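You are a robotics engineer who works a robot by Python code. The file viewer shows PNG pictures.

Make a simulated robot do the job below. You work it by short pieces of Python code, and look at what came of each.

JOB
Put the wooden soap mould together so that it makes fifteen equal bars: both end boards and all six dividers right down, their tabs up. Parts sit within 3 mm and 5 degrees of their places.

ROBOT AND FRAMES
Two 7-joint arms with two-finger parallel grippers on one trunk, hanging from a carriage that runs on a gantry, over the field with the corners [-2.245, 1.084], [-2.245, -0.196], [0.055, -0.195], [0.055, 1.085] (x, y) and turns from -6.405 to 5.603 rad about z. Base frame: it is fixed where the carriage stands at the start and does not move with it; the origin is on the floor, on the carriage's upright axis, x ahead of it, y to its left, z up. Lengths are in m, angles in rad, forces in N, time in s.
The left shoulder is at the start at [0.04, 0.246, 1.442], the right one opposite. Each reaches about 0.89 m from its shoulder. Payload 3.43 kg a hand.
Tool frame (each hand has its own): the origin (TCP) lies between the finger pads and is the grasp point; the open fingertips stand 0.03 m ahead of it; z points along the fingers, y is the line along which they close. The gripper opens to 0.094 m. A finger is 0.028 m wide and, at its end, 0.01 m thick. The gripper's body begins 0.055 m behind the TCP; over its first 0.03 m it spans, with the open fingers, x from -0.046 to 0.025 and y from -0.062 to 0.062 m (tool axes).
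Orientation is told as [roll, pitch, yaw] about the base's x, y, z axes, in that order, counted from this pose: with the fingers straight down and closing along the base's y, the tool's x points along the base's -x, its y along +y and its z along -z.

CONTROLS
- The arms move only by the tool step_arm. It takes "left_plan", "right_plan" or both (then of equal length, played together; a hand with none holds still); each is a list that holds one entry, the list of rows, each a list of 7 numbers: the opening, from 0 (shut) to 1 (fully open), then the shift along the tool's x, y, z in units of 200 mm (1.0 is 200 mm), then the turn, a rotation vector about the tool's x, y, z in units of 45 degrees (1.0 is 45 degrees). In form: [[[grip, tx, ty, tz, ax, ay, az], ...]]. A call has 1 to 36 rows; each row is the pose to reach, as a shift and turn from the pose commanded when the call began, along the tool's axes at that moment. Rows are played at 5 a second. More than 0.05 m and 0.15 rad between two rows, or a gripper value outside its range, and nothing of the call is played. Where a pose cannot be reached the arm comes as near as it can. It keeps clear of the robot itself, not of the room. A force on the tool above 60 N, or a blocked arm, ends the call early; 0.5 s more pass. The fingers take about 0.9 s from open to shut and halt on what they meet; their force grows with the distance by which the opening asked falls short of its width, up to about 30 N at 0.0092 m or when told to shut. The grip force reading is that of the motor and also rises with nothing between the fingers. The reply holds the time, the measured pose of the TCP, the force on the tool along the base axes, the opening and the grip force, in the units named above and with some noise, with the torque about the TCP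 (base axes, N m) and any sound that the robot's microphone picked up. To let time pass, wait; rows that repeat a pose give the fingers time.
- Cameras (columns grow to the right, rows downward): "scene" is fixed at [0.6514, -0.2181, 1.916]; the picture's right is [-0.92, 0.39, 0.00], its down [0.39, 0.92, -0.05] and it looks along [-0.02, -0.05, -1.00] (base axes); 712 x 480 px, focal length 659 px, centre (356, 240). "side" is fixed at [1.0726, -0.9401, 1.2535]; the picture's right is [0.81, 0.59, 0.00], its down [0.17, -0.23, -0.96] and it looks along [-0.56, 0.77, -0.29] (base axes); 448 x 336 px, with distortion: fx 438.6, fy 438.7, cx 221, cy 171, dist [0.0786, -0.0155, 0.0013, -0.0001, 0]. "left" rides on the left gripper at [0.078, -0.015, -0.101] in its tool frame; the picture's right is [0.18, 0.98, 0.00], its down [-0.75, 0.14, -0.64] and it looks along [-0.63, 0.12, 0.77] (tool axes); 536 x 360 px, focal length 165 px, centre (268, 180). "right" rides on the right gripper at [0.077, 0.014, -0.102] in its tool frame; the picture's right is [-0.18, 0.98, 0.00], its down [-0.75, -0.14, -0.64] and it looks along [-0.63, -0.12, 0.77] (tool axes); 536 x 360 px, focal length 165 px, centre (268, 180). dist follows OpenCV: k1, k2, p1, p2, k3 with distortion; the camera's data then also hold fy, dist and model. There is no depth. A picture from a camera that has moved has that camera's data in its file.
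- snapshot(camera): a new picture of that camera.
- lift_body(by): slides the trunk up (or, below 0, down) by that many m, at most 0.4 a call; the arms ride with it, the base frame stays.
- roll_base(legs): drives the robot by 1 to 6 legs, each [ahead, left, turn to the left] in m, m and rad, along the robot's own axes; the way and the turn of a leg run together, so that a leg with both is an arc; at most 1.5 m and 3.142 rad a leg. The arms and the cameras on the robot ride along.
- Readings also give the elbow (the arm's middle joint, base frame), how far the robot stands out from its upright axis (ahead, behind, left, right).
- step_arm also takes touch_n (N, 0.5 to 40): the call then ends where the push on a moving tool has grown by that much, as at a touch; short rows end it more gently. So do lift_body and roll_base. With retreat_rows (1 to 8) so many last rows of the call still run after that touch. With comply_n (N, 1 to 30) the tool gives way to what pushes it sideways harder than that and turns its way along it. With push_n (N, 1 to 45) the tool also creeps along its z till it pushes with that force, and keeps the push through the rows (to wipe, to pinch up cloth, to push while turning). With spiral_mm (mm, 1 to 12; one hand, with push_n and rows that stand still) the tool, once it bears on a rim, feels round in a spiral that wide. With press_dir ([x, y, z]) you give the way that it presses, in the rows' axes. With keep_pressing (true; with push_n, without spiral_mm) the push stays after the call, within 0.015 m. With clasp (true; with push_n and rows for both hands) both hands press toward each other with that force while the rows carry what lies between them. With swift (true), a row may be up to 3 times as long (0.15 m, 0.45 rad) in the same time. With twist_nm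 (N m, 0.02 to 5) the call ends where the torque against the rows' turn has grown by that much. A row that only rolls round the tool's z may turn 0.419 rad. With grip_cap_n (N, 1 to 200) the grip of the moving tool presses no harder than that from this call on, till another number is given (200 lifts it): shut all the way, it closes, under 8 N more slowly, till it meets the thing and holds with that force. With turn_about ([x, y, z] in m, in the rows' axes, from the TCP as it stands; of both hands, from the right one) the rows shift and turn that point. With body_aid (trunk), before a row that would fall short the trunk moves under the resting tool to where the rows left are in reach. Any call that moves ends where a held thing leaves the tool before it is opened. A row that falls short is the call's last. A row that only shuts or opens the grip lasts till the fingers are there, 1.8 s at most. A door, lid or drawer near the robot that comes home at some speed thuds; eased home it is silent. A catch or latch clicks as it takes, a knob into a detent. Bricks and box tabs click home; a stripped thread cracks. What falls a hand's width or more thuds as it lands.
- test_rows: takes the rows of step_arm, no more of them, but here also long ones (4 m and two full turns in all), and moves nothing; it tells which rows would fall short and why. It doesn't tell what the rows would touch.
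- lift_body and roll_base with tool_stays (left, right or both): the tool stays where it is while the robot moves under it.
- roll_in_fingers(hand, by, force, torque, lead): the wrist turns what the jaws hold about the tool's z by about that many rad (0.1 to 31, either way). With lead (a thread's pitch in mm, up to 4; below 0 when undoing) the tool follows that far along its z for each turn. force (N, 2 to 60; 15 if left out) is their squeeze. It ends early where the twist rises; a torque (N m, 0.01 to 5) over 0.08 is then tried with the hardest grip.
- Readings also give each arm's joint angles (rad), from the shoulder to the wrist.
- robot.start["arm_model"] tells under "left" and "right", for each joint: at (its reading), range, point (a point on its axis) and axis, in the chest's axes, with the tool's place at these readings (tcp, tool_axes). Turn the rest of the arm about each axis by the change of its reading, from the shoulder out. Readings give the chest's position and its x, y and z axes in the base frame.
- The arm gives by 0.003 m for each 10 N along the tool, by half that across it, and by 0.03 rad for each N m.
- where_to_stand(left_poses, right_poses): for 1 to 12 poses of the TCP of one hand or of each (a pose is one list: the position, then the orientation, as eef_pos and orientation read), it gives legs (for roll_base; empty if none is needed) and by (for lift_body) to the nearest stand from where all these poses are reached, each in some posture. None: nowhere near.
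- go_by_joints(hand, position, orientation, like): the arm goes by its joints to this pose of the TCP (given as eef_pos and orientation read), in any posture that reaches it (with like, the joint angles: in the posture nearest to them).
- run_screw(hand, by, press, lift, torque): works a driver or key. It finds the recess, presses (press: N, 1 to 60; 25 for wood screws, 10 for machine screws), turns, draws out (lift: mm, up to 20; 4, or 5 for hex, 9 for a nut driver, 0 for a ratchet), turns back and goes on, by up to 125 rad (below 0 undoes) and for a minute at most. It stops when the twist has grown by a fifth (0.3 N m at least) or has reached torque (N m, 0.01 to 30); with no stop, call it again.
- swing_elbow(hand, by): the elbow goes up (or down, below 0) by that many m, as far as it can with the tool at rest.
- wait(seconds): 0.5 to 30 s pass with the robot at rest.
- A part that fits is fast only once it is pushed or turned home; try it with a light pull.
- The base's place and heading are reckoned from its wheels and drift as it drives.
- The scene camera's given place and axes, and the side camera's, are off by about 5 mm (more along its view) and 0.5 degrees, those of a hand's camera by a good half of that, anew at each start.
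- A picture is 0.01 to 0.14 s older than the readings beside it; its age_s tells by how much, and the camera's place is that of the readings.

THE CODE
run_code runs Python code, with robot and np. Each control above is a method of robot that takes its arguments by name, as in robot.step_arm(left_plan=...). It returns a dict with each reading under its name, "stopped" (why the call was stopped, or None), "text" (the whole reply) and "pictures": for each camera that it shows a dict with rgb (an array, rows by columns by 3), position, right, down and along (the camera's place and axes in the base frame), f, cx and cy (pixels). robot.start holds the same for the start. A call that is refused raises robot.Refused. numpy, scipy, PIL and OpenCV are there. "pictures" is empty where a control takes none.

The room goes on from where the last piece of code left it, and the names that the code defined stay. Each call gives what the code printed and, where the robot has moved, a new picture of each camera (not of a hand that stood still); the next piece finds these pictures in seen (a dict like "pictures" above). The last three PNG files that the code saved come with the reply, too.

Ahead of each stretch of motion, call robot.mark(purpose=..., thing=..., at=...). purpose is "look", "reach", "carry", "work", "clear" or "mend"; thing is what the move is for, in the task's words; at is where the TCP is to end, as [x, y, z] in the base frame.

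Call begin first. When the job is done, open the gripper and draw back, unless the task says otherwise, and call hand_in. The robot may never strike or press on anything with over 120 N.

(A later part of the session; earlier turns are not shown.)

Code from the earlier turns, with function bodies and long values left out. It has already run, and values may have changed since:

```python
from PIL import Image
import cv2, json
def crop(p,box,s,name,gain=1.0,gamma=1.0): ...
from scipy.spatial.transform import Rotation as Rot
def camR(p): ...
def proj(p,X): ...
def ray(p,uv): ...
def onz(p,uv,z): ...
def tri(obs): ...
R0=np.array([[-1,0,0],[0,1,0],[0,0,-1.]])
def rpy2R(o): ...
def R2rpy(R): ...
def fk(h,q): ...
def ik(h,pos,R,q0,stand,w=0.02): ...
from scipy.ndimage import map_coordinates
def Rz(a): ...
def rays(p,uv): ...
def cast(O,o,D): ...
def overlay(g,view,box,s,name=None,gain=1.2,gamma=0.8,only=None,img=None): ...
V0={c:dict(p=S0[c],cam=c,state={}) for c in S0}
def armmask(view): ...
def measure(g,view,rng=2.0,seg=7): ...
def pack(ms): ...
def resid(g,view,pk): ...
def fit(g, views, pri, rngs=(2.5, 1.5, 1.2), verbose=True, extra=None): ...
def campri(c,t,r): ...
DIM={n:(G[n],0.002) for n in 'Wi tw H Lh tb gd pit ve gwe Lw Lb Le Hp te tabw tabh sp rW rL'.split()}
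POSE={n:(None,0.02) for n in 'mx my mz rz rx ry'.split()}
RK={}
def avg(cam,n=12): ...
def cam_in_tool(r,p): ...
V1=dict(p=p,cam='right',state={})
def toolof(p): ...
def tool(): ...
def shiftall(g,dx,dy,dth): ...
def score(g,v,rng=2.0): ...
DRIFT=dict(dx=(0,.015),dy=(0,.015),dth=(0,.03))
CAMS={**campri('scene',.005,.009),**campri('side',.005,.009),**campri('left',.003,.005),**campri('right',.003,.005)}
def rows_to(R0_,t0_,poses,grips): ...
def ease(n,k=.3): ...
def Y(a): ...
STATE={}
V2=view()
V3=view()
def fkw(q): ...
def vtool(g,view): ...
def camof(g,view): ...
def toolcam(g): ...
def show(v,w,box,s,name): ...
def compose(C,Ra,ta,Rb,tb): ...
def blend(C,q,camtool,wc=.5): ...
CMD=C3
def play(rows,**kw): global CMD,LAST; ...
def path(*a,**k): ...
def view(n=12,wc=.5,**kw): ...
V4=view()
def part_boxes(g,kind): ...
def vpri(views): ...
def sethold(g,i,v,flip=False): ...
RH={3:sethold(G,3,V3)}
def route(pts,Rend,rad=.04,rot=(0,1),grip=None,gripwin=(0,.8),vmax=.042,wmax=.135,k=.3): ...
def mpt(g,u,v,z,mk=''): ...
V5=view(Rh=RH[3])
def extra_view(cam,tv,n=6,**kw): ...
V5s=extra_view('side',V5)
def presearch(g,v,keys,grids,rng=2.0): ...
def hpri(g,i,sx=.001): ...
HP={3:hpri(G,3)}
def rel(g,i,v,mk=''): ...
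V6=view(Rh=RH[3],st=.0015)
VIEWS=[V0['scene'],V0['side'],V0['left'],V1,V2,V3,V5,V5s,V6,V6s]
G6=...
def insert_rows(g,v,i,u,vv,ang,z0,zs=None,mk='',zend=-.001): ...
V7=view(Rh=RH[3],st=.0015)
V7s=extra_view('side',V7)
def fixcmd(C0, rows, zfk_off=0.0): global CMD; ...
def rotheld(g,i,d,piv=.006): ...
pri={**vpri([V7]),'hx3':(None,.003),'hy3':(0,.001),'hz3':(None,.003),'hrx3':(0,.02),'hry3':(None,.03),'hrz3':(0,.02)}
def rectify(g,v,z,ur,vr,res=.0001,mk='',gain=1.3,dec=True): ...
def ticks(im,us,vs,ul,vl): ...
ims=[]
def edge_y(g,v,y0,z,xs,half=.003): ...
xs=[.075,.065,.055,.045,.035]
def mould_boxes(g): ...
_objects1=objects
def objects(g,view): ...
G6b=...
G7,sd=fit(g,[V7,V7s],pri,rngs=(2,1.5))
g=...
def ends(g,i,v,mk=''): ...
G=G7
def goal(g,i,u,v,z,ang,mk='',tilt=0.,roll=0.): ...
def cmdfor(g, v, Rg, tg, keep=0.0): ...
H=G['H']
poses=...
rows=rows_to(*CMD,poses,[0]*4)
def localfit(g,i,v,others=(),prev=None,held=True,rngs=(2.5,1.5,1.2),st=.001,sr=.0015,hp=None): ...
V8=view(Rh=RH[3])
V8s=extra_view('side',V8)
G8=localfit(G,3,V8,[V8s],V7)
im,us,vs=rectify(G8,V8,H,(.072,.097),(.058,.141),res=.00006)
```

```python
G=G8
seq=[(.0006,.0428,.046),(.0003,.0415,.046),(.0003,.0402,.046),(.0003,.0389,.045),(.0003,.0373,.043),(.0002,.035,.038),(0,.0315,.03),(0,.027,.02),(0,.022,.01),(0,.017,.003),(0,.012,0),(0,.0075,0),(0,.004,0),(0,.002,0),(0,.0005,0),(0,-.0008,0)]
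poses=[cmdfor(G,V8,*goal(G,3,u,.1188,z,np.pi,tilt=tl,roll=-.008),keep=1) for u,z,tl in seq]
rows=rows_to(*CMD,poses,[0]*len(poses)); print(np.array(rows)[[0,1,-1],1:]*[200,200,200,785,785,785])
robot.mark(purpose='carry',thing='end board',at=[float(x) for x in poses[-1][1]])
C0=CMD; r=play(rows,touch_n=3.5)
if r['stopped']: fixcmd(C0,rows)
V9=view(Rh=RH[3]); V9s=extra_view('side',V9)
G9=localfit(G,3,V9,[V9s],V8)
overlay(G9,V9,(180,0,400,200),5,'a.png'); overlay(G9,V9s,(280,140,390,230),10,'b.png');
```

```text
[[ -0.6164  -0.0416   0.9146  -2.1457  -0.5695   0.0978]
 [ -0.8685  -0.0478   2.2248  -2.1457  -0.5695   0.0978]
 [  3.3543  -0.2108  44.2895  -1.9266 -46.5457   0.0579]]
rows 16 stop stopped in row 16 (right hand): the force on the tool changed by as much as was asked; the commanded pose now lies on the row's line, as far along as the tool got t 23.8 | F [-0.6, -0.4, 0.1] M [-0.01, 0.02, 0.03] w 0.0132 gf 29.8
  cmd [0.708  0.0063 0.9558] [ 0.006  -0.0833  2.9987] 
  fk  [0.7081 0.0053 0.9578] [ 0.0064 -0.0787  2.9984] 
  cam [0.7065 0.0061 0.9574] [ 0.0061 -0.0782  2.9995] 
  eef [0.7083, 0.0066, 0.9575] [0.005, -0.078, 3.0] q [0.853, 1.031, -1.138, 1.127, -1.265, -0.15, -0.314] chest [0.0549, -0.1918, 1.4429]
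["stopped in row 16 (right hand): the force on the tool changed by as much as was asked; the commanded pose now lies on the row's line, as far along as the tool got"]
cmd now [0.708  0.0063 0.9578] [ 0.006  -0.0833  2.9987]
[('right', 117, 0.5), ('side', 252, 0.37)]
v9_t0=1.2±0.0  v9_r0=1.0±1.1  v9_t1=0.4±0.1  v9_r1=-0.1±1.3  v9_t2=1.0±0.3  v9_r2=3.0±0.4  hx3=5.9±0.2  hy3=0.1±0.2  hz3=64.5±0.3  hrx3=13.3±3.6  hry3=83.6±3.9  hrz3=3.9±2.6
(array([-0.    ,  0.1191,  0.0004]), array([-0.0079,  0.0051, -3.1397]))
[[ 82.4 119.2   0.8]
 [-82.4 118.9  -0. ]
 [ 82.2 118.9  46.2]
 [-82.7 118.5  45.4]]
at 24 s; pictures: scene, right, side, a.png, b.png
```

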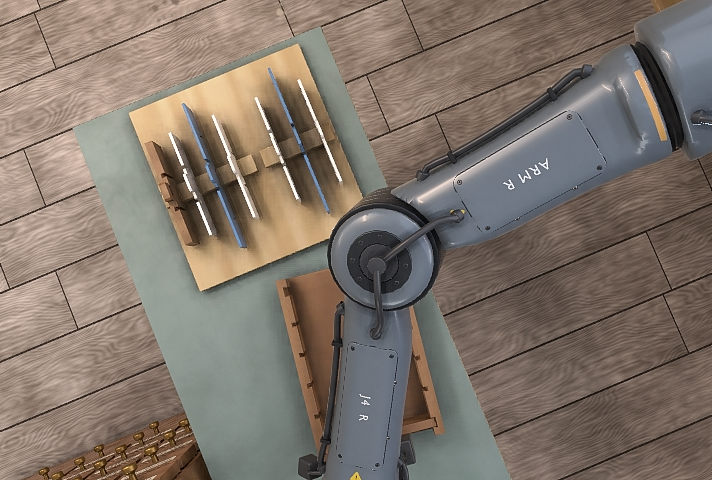

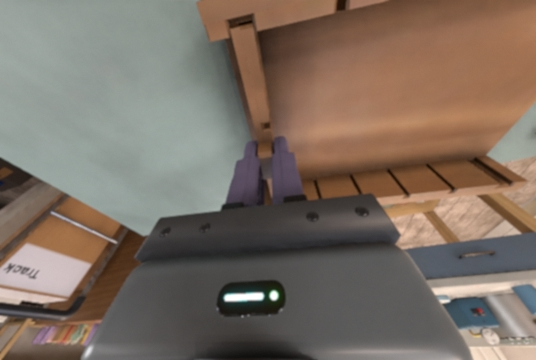

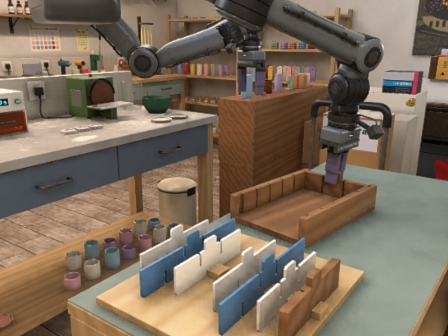

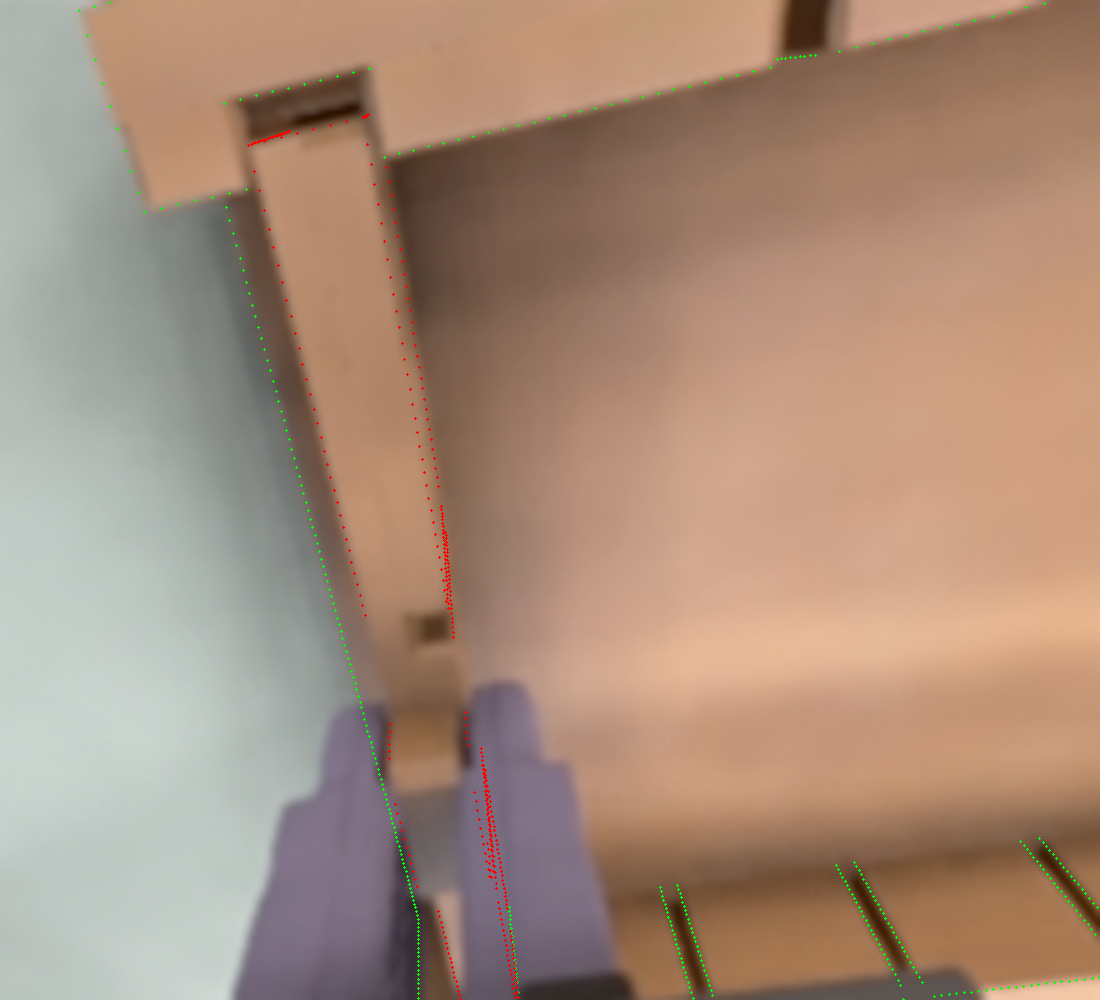

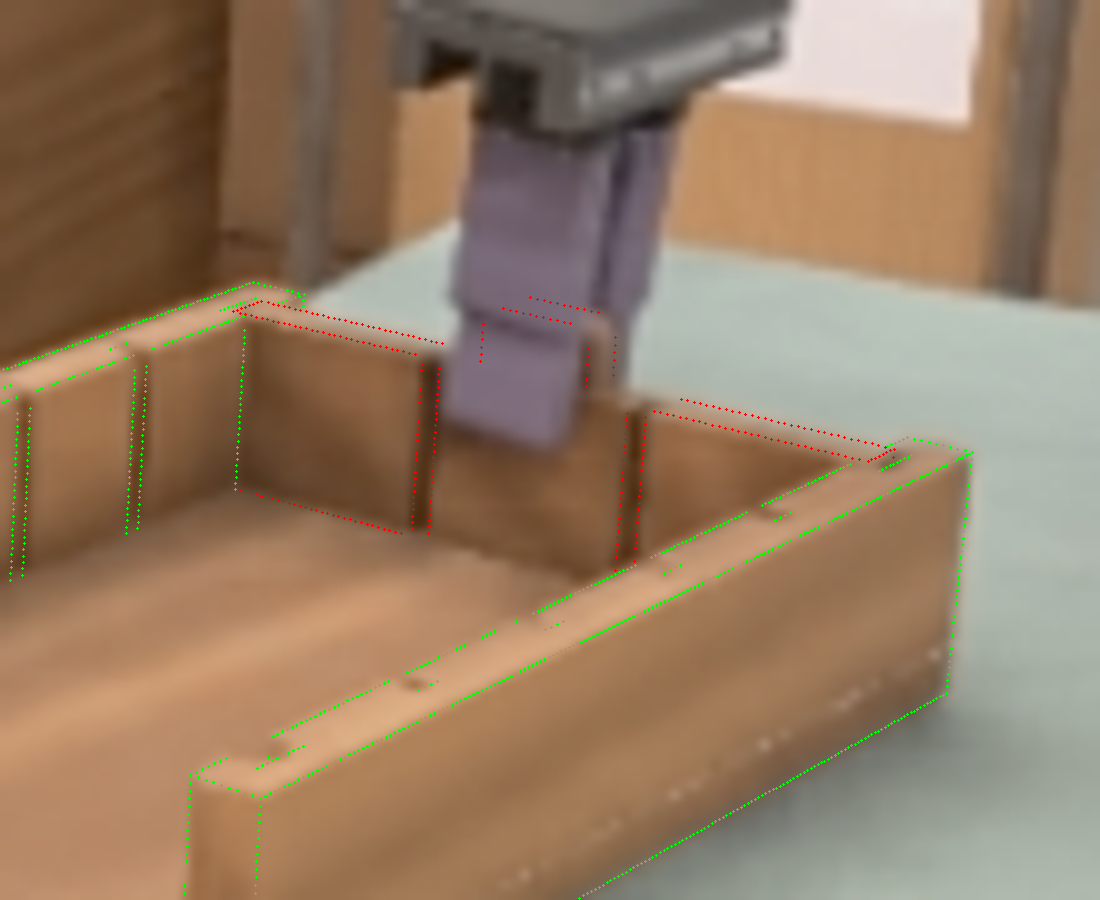

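```python
G=G9
print(tri([(camof(G,V2),(100+975/4,372/4)),(camof(G,V3),(100+1105/4,428/4))]),tri([(camof(G,V2),(100+872/4,400/4)),(camof(G,V3),(100+947/4,457/4))]),G['rz'])
cs=camof(G,V0['side']); print(onz(cs,(130+1140/6,205+645/6),G['rz']+.012),onz(cs,(130+1136/6,205+692/6),G['rz']))
im,us,vs=rectify(G,V9,H,(.062,.097),(.058,.141),res=.00006); Image.fromarray(ticks(im,us,vs,[.079,.085,.094],[.0665,.0715,.1125,.1255,.138])).save('b.png')
def rackgoal(g,i,z,flip=False): return Y(g[f'a{i}']+(np.pi if flip else 0)),np.array([g[f'x{i}'],g[f'y{i}'],z])
G['a7']=G['ra']+np.pi/2
Rg,tg=rackgoal(G,7,1.0,True); t=CMD[1]
rows,P_=route([[t[0],t[1],1.03],[tg[0],tg[1],1.035],tg],Rg,rad=[(.04,.07),(.07,.025)],rot=(.05,.025),grip=.28,gripwin=(-1,0))
print(P_); print(robot.test_rows(right_plan=[rows])['text'])
```

```text
(array([ 0.6296, -0.4644,  0.9131]), [np.float64(0.00032576914672098676), np.float64(0.00032576914672106656)]) (array([ 0.6537, -0.4556,  0.8915]), [np.float64(5.044969214511014e-05), np.float64(5.044969214509389e-05)]) 0.8907903526974389
[ 0.8807 -0.4565  0.9028] [ 0.8805 -0.4565  0.8908]
[[ 0.708   0.0063  0.9629  0.    ]
 [ 0.708   0.0063  0.9782  0.    ]
 [ 0.7087  0.0044  1.0023  0.    ]
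 [ 0.7155 -0.0154  1.0229  0.0347]
 [ 0.726  -0.046   1.0301  0.09  ]
 [ 0.737  -0.078   1.0309  0.1553]
 [ 0.7476 -0.1087  1.0313  0.2249]
 [ 0.7577 -0.138   1.0316  0.2963]
 [ 0.7675 -0.1664  1.0319  0.3687]
 [ 0.777  -0.1941  1.0322  0.4416]
 [ 0.7865 -0.2216  1.0325  0.5147]
 [ 0.7959 -0.2491  1.0328  0.5877]
 [ 0.8055 -0.2771  1.0331  0.6604]
 [ 0.8154 -0.3057  1.0335  0.7325]
 [ 0.8257 -0.3355  1.0338  0.8033]
 [ 0.8363 -0.3663  1.0341  0.8706]
 [ 0.8466 -0.3965  1.034   0.9292]
 [ 0.8559 -0.4235  1.0303  0.9748]
 [ 0.8625 -0.4425  1.0197  1.    ]
 [ 0.8636 -0.4457  1.0052  1.    ]
 [ 0.8636 -0.4457  1.      1.    ]]
every row is in reach
at 24 s; pictures: scene, side, b.png
```

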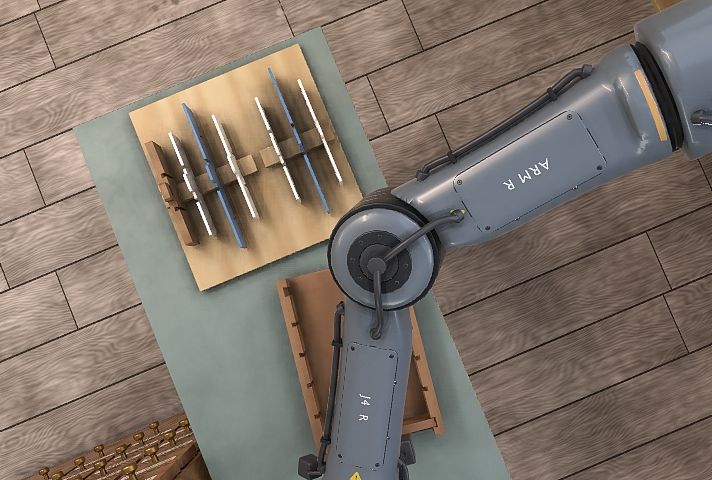

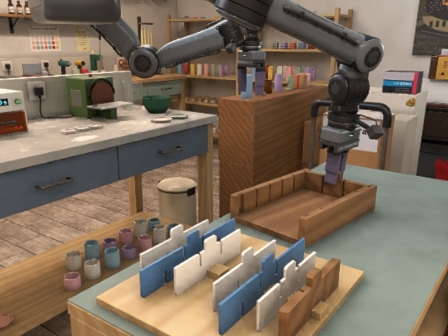

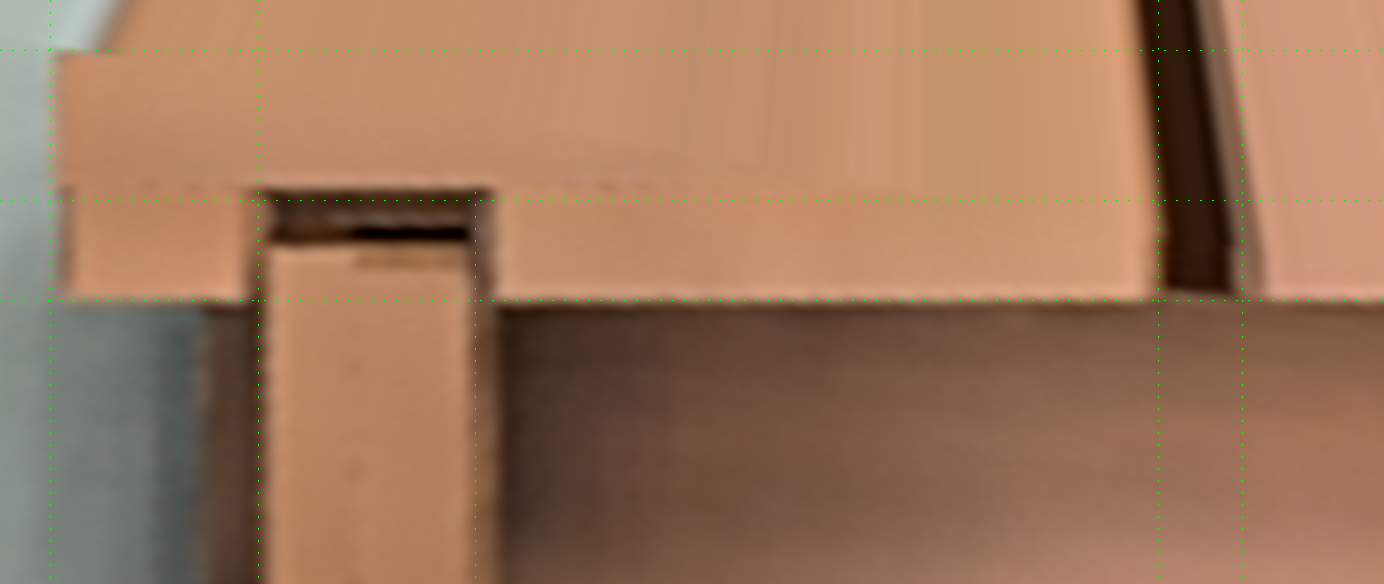

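```python
def placed(g,i,v):
    p,e=rel(g,i,v); g.update({f'pu{i}':p[0],f'pv{i}':p[1],f'pz{i}':0.0,f'pa{i}':e[2]}); STATE[i]='in'
placed(G,3,V9)
robot.mark(purpose='clear',thing='end board',at=[float(t[0]),float(t[1]),1.0])
r=play([[.28,0,0,0,0,0,0]])
robot.mark(purpose='reach',thing='second end board',at=[float(tg[0]),float(tg[1]),0.941])
r=play(rows)
V10=view()
overlay(G,V10,(100,0,536,220),3,'a.png');
```

```text
rows 1 stop None t 24.5 | F [-0.4, -0.6, -0.2] M [-0.01, 0.01, 0.01] w 0.0264 gf 0.2
  cmd [0.708  0.0063 0.9578] [ 0.006  -0.0833  2.9987] 
  fk  [0.7081 0.0053 0.9578] [ 0.0064 -0.0787  2.9984] 
  cam [0.7065 0.0061 0.9573] [ 0.006  -0.0782  2.9995] 
  eef [0.7083, 0.0066, 0.9575] [0.005, -0.078, 3.0] q [0.853, 1.031, -1.138, 1.127, -1.265, -0.15, -0.314] chest [0.0549, -0.1918, 1.4429]
rows 21 stop None t 29.1 | F [-0.9, 0.1, -0.6] M [0.0, 0.0, -0.02] w 0.0264 gf 0.0
  cmd [ 0.8636 -0.4457  1.    ] [ 0.     0.    -1.571] 
  fk  [ 0.8638 -0.4462  1.0009] [-0.0015 -0.0023 -1.571 ] 
  cam [ 0.8637 -0.4454  1.0008] [-0.0015 -0.0015 -1.5697] 
  eef [0.8639, -0.4434, 1.001] [-0.003, -0.001, -1.57] q [0.417, 1.607, -1.532, 0.883, -0.583, 0.637, -2.384] chest [0.055, -0.1901, 1.4428]
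at 29 s; pictures: scene, right, side, a.png
```

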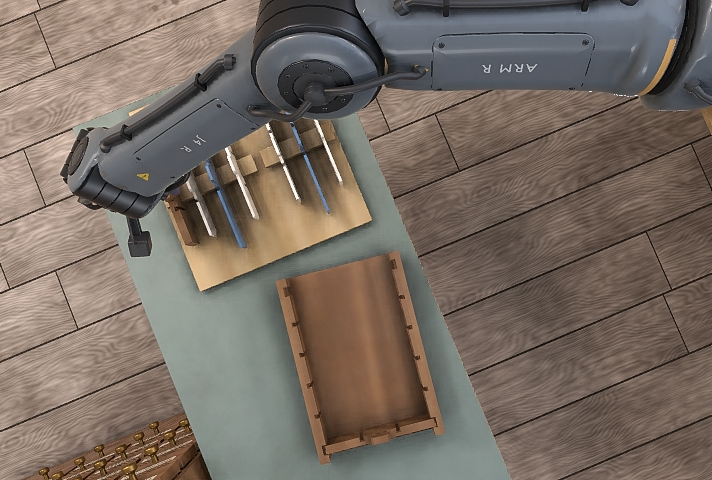

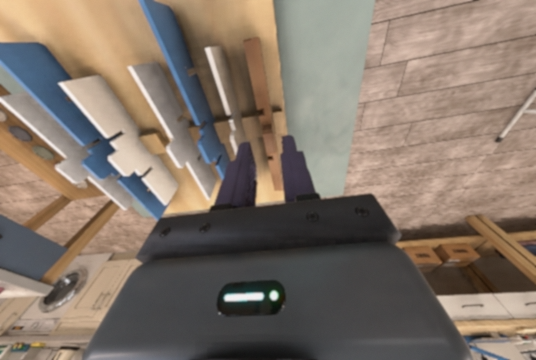

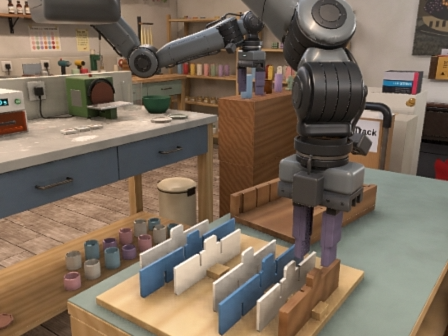

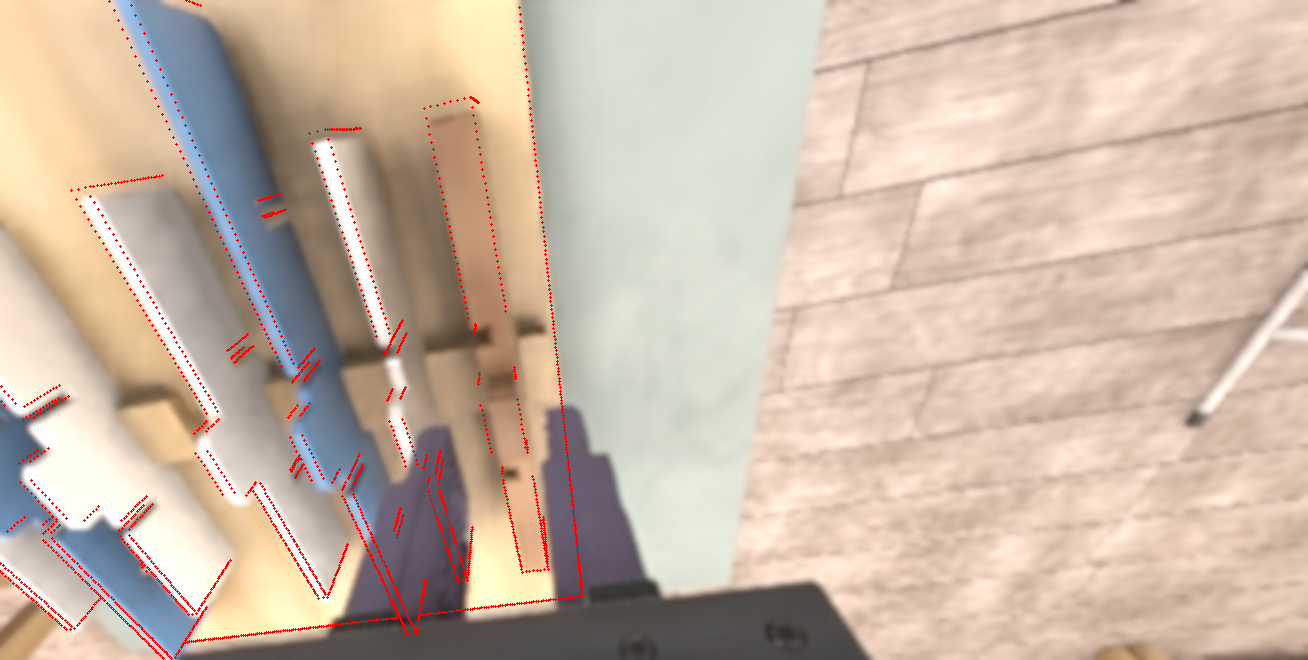

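```python
g=dict(G); g.update({k:G6b[k] for k in HP[3]})
g=presearch(g,V10,['v10_t0','v10_t1'],[[-.001,0,.001],[0,.001,.002,.003]])
V10['st']=.0007; V5['st']=V6['st']=.001
V10c=dict(p=avg('scene',5),cam='scene',state=dict(STATE),mask=[[(0,0),(712,0),(712,140),(300,140),(170,230),(150,265),(50,265)]])
V9['st']=.001; V9['skip']=(3,); V9x=dict(V9,state={**V9['state'],3:'in'})
PL={'pu3':(None,.002),'pv3':(G['ve'],.0005),'pa3':(np.pi,.005)}; g['pa3']=np.pi
VIEWS=[V0['scene'],V0['side'],V0['left'],V1,V2,V3,V5,V5s,V6,V9x,V10,V10c]
G,sd=fit(g,VIEWS,{**DIM,**POSE,**RK,**CAMS,**DRIFT,**vpri(VIEWS),**HP[3],**PL},rngs=(3,2,1.5))
print(toolcam(G)['position'])
overlay(G,V10,(100,0,400,220),4,'a.png');
```

```text
presearch (np.float64(160.1502388285905), (-0.001, 0.002))
[('scene', 335, 0.31), ('side', 264, 0.38), ('left', 192, 0.33), ('right', 125, 0.47), ('right', 238, 0.45), ('right', 290, 0.71), ('right', 179, 0.31), ('side', 258, 0.38), ('right', 161, 0.41), ('right', 90, 0.46), ('right', 232, 0.33), ('scene', 148, 0.38)]
Wi=79.0±0.1  tw=15.0±0.1  H=45.1±0.1  Lh=137.8±0.2  tb=12.0±2.0  gd=6.6±0.1  pit=46.1±0.1  ve=119.0±0.3  gwe=12.9±0.3  Lw=83.1±0.1  Lb=116.6±0.2  Le=82.6±0.1  Hp=45.5±0.1  te=12.0±0.0  tabw=13.9±0.1  tabh=16.1±0.1  sp=26.8±0.1  rW=144.7±0.2  rL=152.3±0.2  gw=4.6±0.1  td=4.5±0.0  mx=692.8±0.4  my=-112.8±0.4  mz=893.1±0.8  rz=890.1±0.8  rx=740.9±0.4  ry=-446.6±0.4  ma=-146.3±1.3  ra=0.1±1.4  x0=619.0±0.4  y0=-446.8±0.4  a0=1571.4±1.6  l0=-0.1±3.3  x1=653.9±0.4  y1=-446.7±0.4  a1=1570.5±1.5  l1=-0.8±3.6  x2=688.8±0.4  y2=-446.8±0.4  a2=1571.3±1.7  l2=-0.3±3.5  x3=724.0±0.4  y3=-446.9±0.4  a3=1571.1±1.8  l3=-1.1±3.4  x4=758.9±0.4  y4=-446.7±0.4  a4=1571.3±1.6  l4=-1.1±3.5  x5=793.8±0.4  y5=-446.8±0.4  a5=1570.8±1.5  l5=0.1±3.7  x6=828.9±0.4  y6=-446.8±0.4  a6=1573.1±1.6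  l6=0.3±3.5  x7=863.6±0.4  y7=-446.5±0.4  a7=1569.2±1.6  l7=-0.9±3.2  scene_t0=7.4±2.6  scene_t1=-4.2±2.8  scene_t2=1.1±1.4  scene_r0=1.4±1.8  scene_r1=7.0±1.6  scene_r2=7.3±3.2  side_t0=-1.0±3.4  side_t1=1.9±1.1  side_t2=-1.5±2.5  side_r0=-0.8±0.7  side_r1=1.0±3.1  side_r2=3.2±1.1  left_t0=0.4±2.3  left_t1=1.6±2.0  left_t2=3.0±1.8  left_r0=2.3±2.0  left_r1=1.0±2.4  left_r2=0.6±2.5  right_t0=0.4±0.3  right_t1=-0.0±0.6  right_t2=0.2±0.6  right_r0=1.6±0.8  right_r1=-3.0±1.0  right_r2=9.4±1.1  dx=3.0±2.3  dy=-3.9±2.4  dth=-2.2±3.4  v1_t0=0.8±0.7  v1_t1=-0.6±0.7  v1_t2=0.4±0.7  v1_r0=-0.0±1.0  v1_r1=-0.0±1.0  v1_r2=0.4±0.9  v2_t0=0.0±0.3  v2_t1=-0.0±0.3  v2_t2=-0.4±0.3  v2_r0=0.1±1.0  v2_r1=-0.6±0.9  v2_r2=0.1±0.7  v3_t0=-0.3±0.3  v3_t1=-0.1±0.3  v3_t2=-0.4±0.3  v3_r0=0.1±1.0  v3_r1=0.1±0.7  v3_r2=-0.2±0.7  v5_t0=0.1±0.5  v5_t1=0.2±0.5  v5_t2=0.5±0.4  v5_r0=-0.2±0.8  v5_r1=0.3±1.0  v5_r2=-0.3±0.7  v6_t0=0.2±0.5  v6_t1=-0.1±0.5  v6_t2=0.4±0.4  v6_r0=-0.7±0.8  v6_r1=0.1±1.0  v6_r2=-0.8±0.7  v9_t0=0.5±0.5  v9_t1=-0.0±0.5  v9_t2=0.5±0.4  v9_r0=0.3±1.0  v9_r1=0.0±1.1  v9_r2=2.0±0.7  v10_t0=-0.1±0.6  v10_t1=0.3±0.6  v10_t2=1.0±0.3  v10_r0=0.5±1.0  v10_r1=0.7±0.9  v10_r2=-0.7±0.8  hx3=1.7±0.4  hy3=0.1±0.4  hz3=64.0±0.7  hrx3=15.6±3.4  hry3=3.4±3.3  hrz3=-0.5±3.2  pu3=-0.8±0.3  pv3=119.2±0.2  pa3=3142.1±2.4
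[ 0.0768  0.014  -0.1016]
at 29 s; pictures: a.png
```

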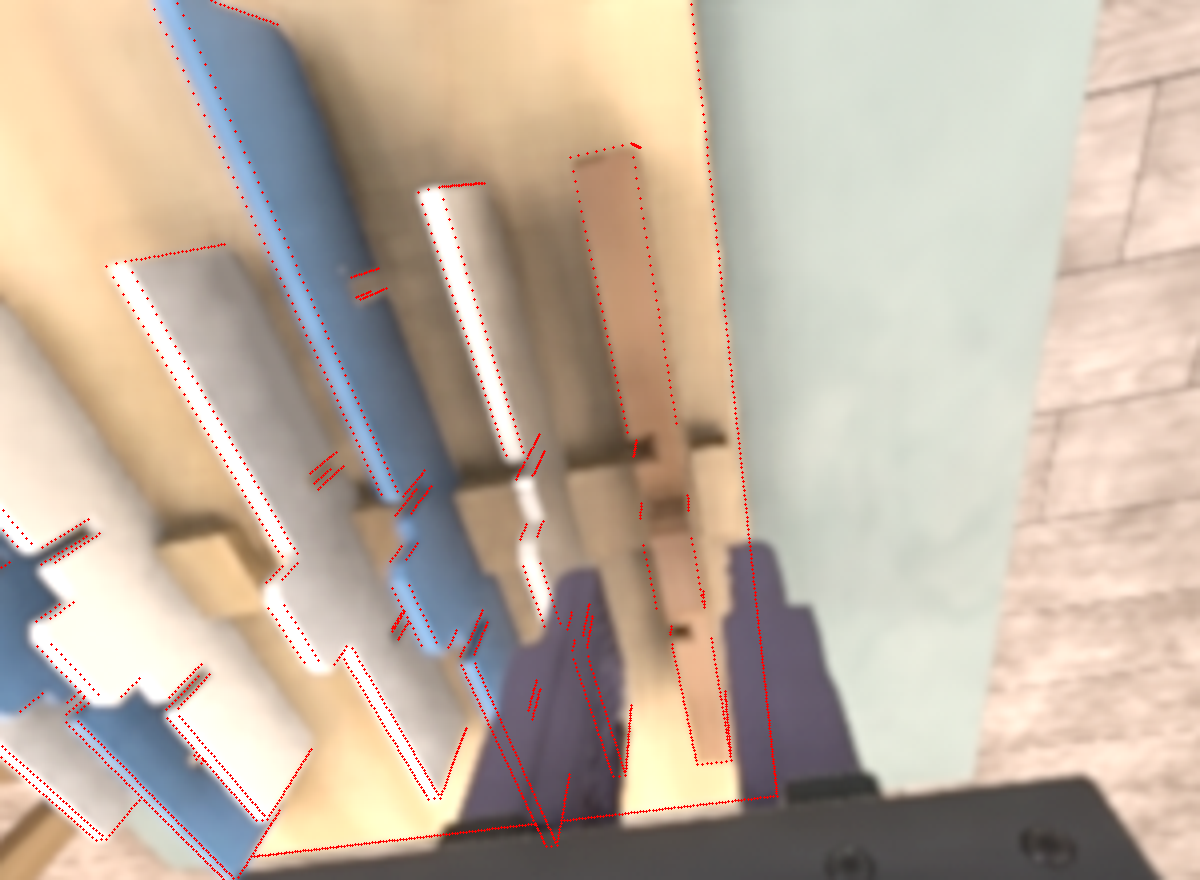

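```python
ZG=lambda g: g['rz']+0.0500
def descend(g,i,v,flip=False):
    Rg,tg=rackgoal(g,i,ZG(g),flip); Rg=Y(g['ra']+np.pi/2+(np.pi if flip else 0))
    Rc,tc_=cmdfor(g,v,Rg,tg,keep=.3); print('to',tc_,R2rpy(Rc))
    rows,_=path(tc_,Rc,via=[[tc_[0],tc_[1],CMD[1][2]-.015]],vmax=.016,rotwin=(0,.5)); return play(rows)
r=descend(G,7,V10,True)
V11=view()
G=localfit(G,None,V11,prev=V10,held=False)
def intool(g,i,v,flip):
    R,t=vtool(g,v); Rh=np.diag([1.,-1,-1]) if flip else R0
    print('part in tool',R.T@(np.array([g[f'x{i}'],g[f'y{i}'],g['rz']])-t),Rot.from_matrix(R.T@Rz(g[f'a{i}'])@Rh.T).as_rotvec())
intool(G,7,V11,True)
overlay(G,V11,(100,0,400,220),4,'a.png');
```

```text
to [ 0.8636 -0.4467  0.9389] [ 0.0011  0.     -1.5701]
rows 5 stop None t 30.6 | F [0.2, -0.3, 0.0] M [-0.01, -0.01, -0.01] w 0.0264 gf 0.0
  cmd [ 0.8636 -0.4467  0.9389] [ 0.0011  0.     -1.5701] 
  fk  [ 0.8641 -0.4476  0.9391] [-0.0039 -0.0015 -1.5706] 
  cam [ 0.8649 -0.4467  0.9391] [-0.0012 -0.0018 -1.5691] 
  eef [0.8641, -0.4463, 0.9412] [-0.003, -0.001, -1.57] q [0.346, 1.407, -1.574, 0.646, -0.463, 0.709, -2.325] chest [0.055, -0.1901, 1.4428]
[('right', 193, 0.54)]
v11_t0=0.8±0.1  v11_r0=0.0±0.9  v11_t1=-0.3±0.1  v11_r1=1.3±0.6  v11_t2=1.0±0.1  v11_r2=-0.9±0.5
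part in tool [ 0.001  -0.0008  0.0499] [-0.0039  0.0016  0.0016]
at 31 s; pictures: scene, right, side, a.png
```

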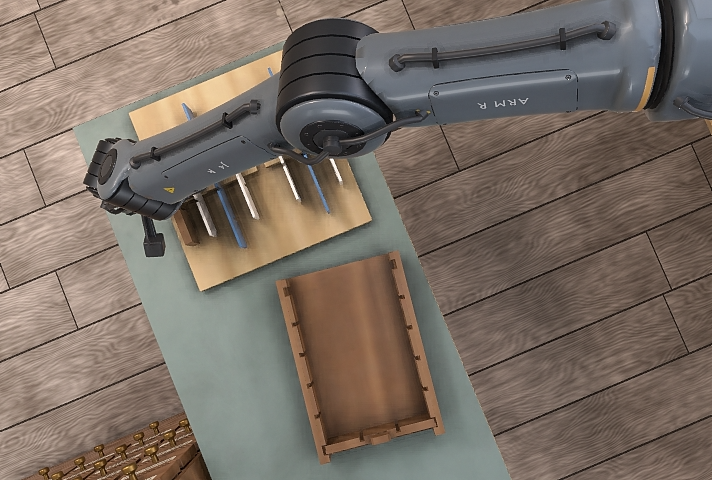

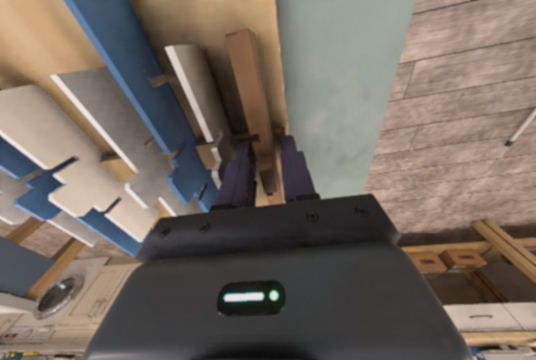

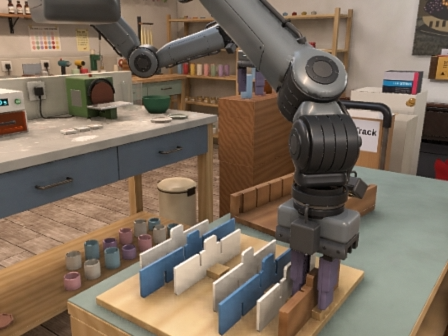

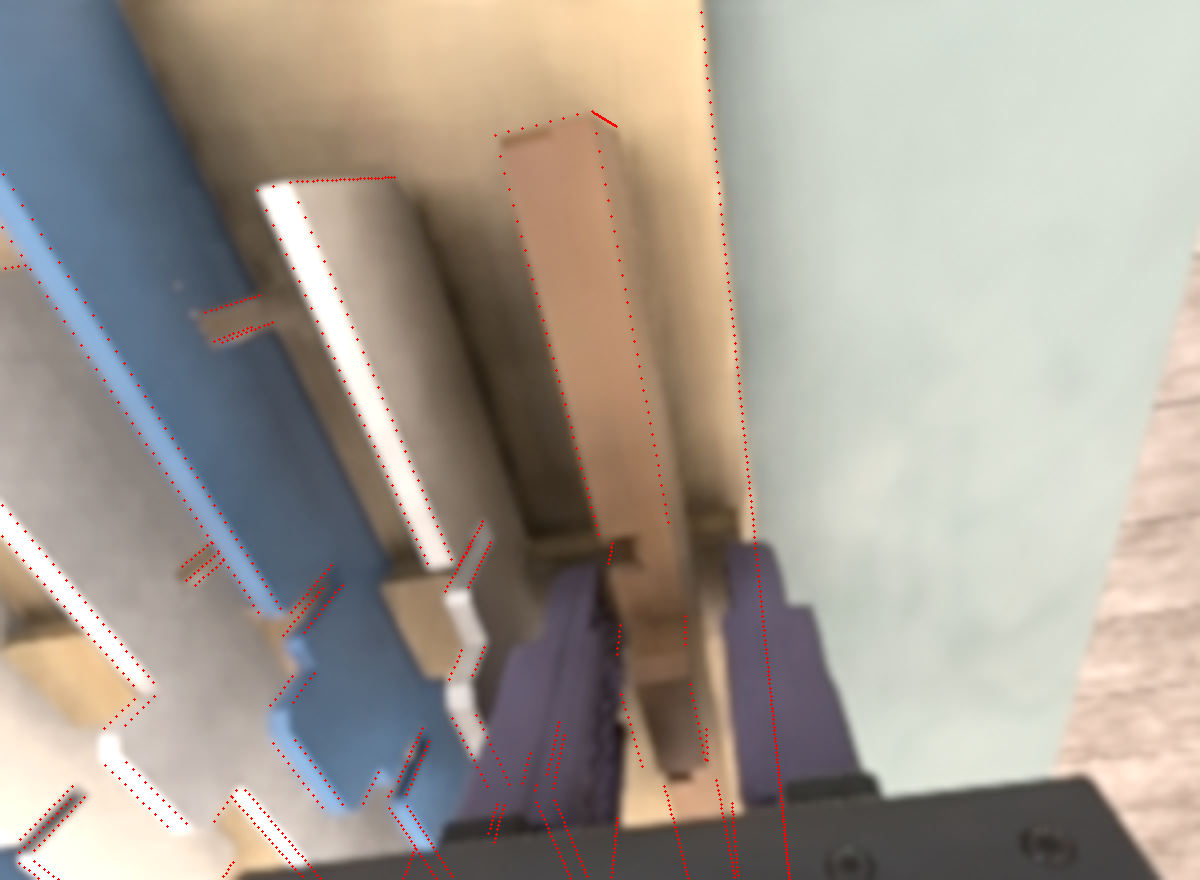

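```python
def close(dy=0.0):
    s=dy/.2; return play([[0,0,s,0,0,0,0],[0,0,s,0,0,0,0]] if dy else [[0,0,0,0,0,0,0]])
RH[7]=sethold(G,7,V11,True)
r=close(-.0006)
assert 0.009<r['right_gripper_width']<0.015 and r['right_finger_force']>20
def carry(g,i,u,v,ang,zh=.005,ztop=1.037,off=(0,0,0)):
    Rg,tg=goal(g,i,u,v,g['H']+zh,ang); tg=tg-np.array(off); t=CMD[1]
    rows,P_=route([[t[0],t[1],ztop],[tg[0],tg[1],ztop],tg],Rg,rad=[(.04,.05),(.05,.02)],rot=(.095,.04))
    return rows,P_,tg
rows,P_,tg=carry(G,7,0,-G['ve'],0.0); print(P_); tr=robot.test_rows(right_plan=[rows])['text']; print(tr)
```

```text
part in tool [ 0.001  -0.0008  0.0499] [-0.0039  0.0016  0.0016]
rows 2 stop None t 31.5 | F [-1.0, -0.1, 2.9] M [0.0, 0.08, -0.02] w 0.0144 gf 30.1
  cmd [ 0.863  -0.4467  0.9389] [ 0.0011  0.     -1.5701] 
  fk  [ 0.8635 -0.4469  0.9401] [-0.0046 -0.0001 -1.57  ] 
  cam [ 0.8633 -0.4471  0.9401] [-0.0025 -0.0019 -1.5728] 
  eef [0.8628, -0.4455, 0.9413] [-0.005, -0.001, -1.57] q [0.346, 1.414, -1.571, 0.658, -0.464, 0.705, -2.325] chest [0.055, -0.1902, 1.4429]
[[ 0.863  -0.4467  0.944   0.    ]
 [ 0.863  -0.4467  0.9591  0.    ]
 [ 0.863  -0.4467  0.9832  0.    ]
 [ 0.8609 -0.4444  1.0145  0.    ]
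 [ 0.8454 -0.4265  1.0341  0.0318]
 [ 0.8296 -0.4084  1.037   0.1049]
 [ 0.8157 -0.3924  1.037   0.1809]
 [ 0.803  -0.3779  1.037   0.2572]
 [ 0.7912 -0.3643  1.037   0.3338]
 [ 0.7797 -0.3511  1.037   0.4105]
 [ 0.7685 -0.3382  1.037   0.4873]
 [ 0.7573 -0.3254  1.037   0.564 ]
 [ 0.7459 -0.3124  1.037   0.6407]
 [ 0.7342 -0.2989  1.037   0.7174]
 [ 0.7219 -0.2847  1.037   0.7938]
 [ 0.7087 -0.2696  1.037   0.8684]
 [ 0.6951 -0.254   1.0361  0.9363]
 [ 0.6818 -0.2387  1.0314  0.9925]
 [ 0.6745 -0.2304  1.0133  1.    ]
 [ 0.6745 -0.2304  0.9982  1.    ]
 [ 0.6745 -0.2304  0.9931  1.    ]]
every row is in reach
at 32 s; pictures: scene, right, side
```

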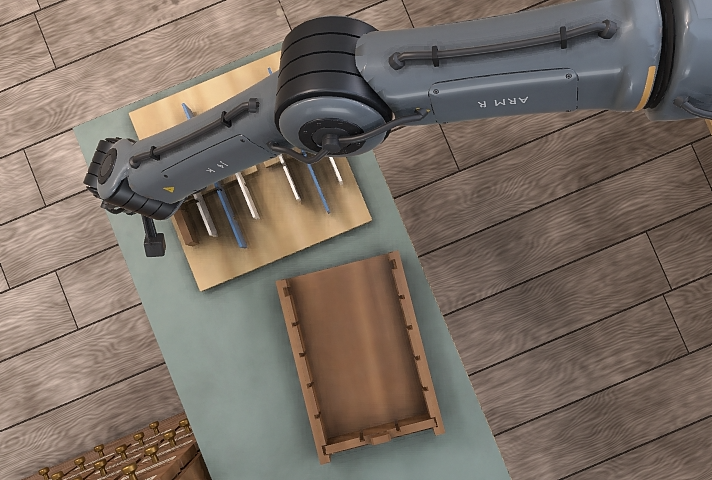

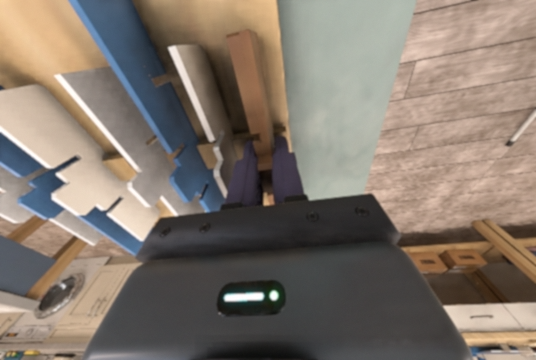

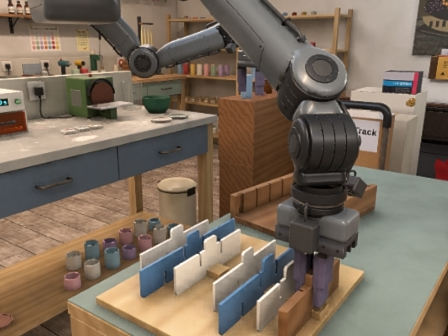

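```python
G['hz7']+=.0008
robot.mark(purpose='carry',thing='second end board',at=[float(tg[0]),float(tg[1]),0.943])
r=play(rows); STATE[7]='held'
V12=view(Rh=RH[7]); V12s=extra_view('side',V12)
def hp0(g,i): return {f'hx{i}':(None,.0007),f'hy{i}':(0,.0005),f'hz{i}':(None,.0007),f'hrx{i}':(0,.012),f'hry{i}':(None,.005),f'hrz{i}':(0,.004)}
G12=localfit(G,7,V12,[V12s],V9,hp=hp0(G,7))
overlay(G12,V12,(0,0,340,220),4,'a.png'); overlay(G12,V12s,(210,140,390,255),7,'c.png');
im,us,vs=rectify(G12,V12,H,(.062,.097),(-.141,-.058),res=.00006); Image.fromarray(ticks(im,us,vs,[.079,.085,.094],[-.0665,-.0715,-.1125,-.1255,-.138])).save('b.png')
```

```text
rows 21 stop None t 36.2 | F [-0.2, 0.3, -0.5] M [-0.02, 0.0, 0.02] w 0.0141 gf 29.9
  cmd [ 0.6745 -0.2304  0.9931] [ 0.     -0.0016  2.9953] 
  fk  [ 0.6767 -0.2307  0.9945] [-0.0045 -0.0028  2.9956] 
  cam [ 0.6759 -0.2295  0.9938] [-0.0025 -0.0038  2.9938] 
  eef [0.6777, -0.2304, 0.9945] [-0.004, -0.002, 2.995] q [0.817, 1.731, -1.574, 1.841, -0.813, -0.072, -0.216] chest [0.054, -0.1891, 1.4406]
[('right', 284, 0.35), ('side', 226, 0.44)]
v12_t0=2.0±0.1  v12_r0=0.5±0.5  v12_t1=-1.0±0.1  v12_r1=0.1±0.9  v12_t2=0.4±0.1  v12_r2=0.6±0.3  hx7=0.8±0.2  hy7=0.2±0.2  hz7=51.3±0.3  hrx7=-15.4±4.6  hry7=1.7±3.2  hrz7=-1.9±2.7
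(array([ 0.003 , -0.1197,  0.0498]), array([-0.0114,  0.0018,  0.0019]))
[[ -79.6 -119.8   50. ]
 [  85.5 -119.5   49.7]
 [ -79.5 -119.3   95.5]
 [  85.6 -119.    95.2]]
at 36 s; pictures: scene, right, side, a.png, c.png, b.png
```

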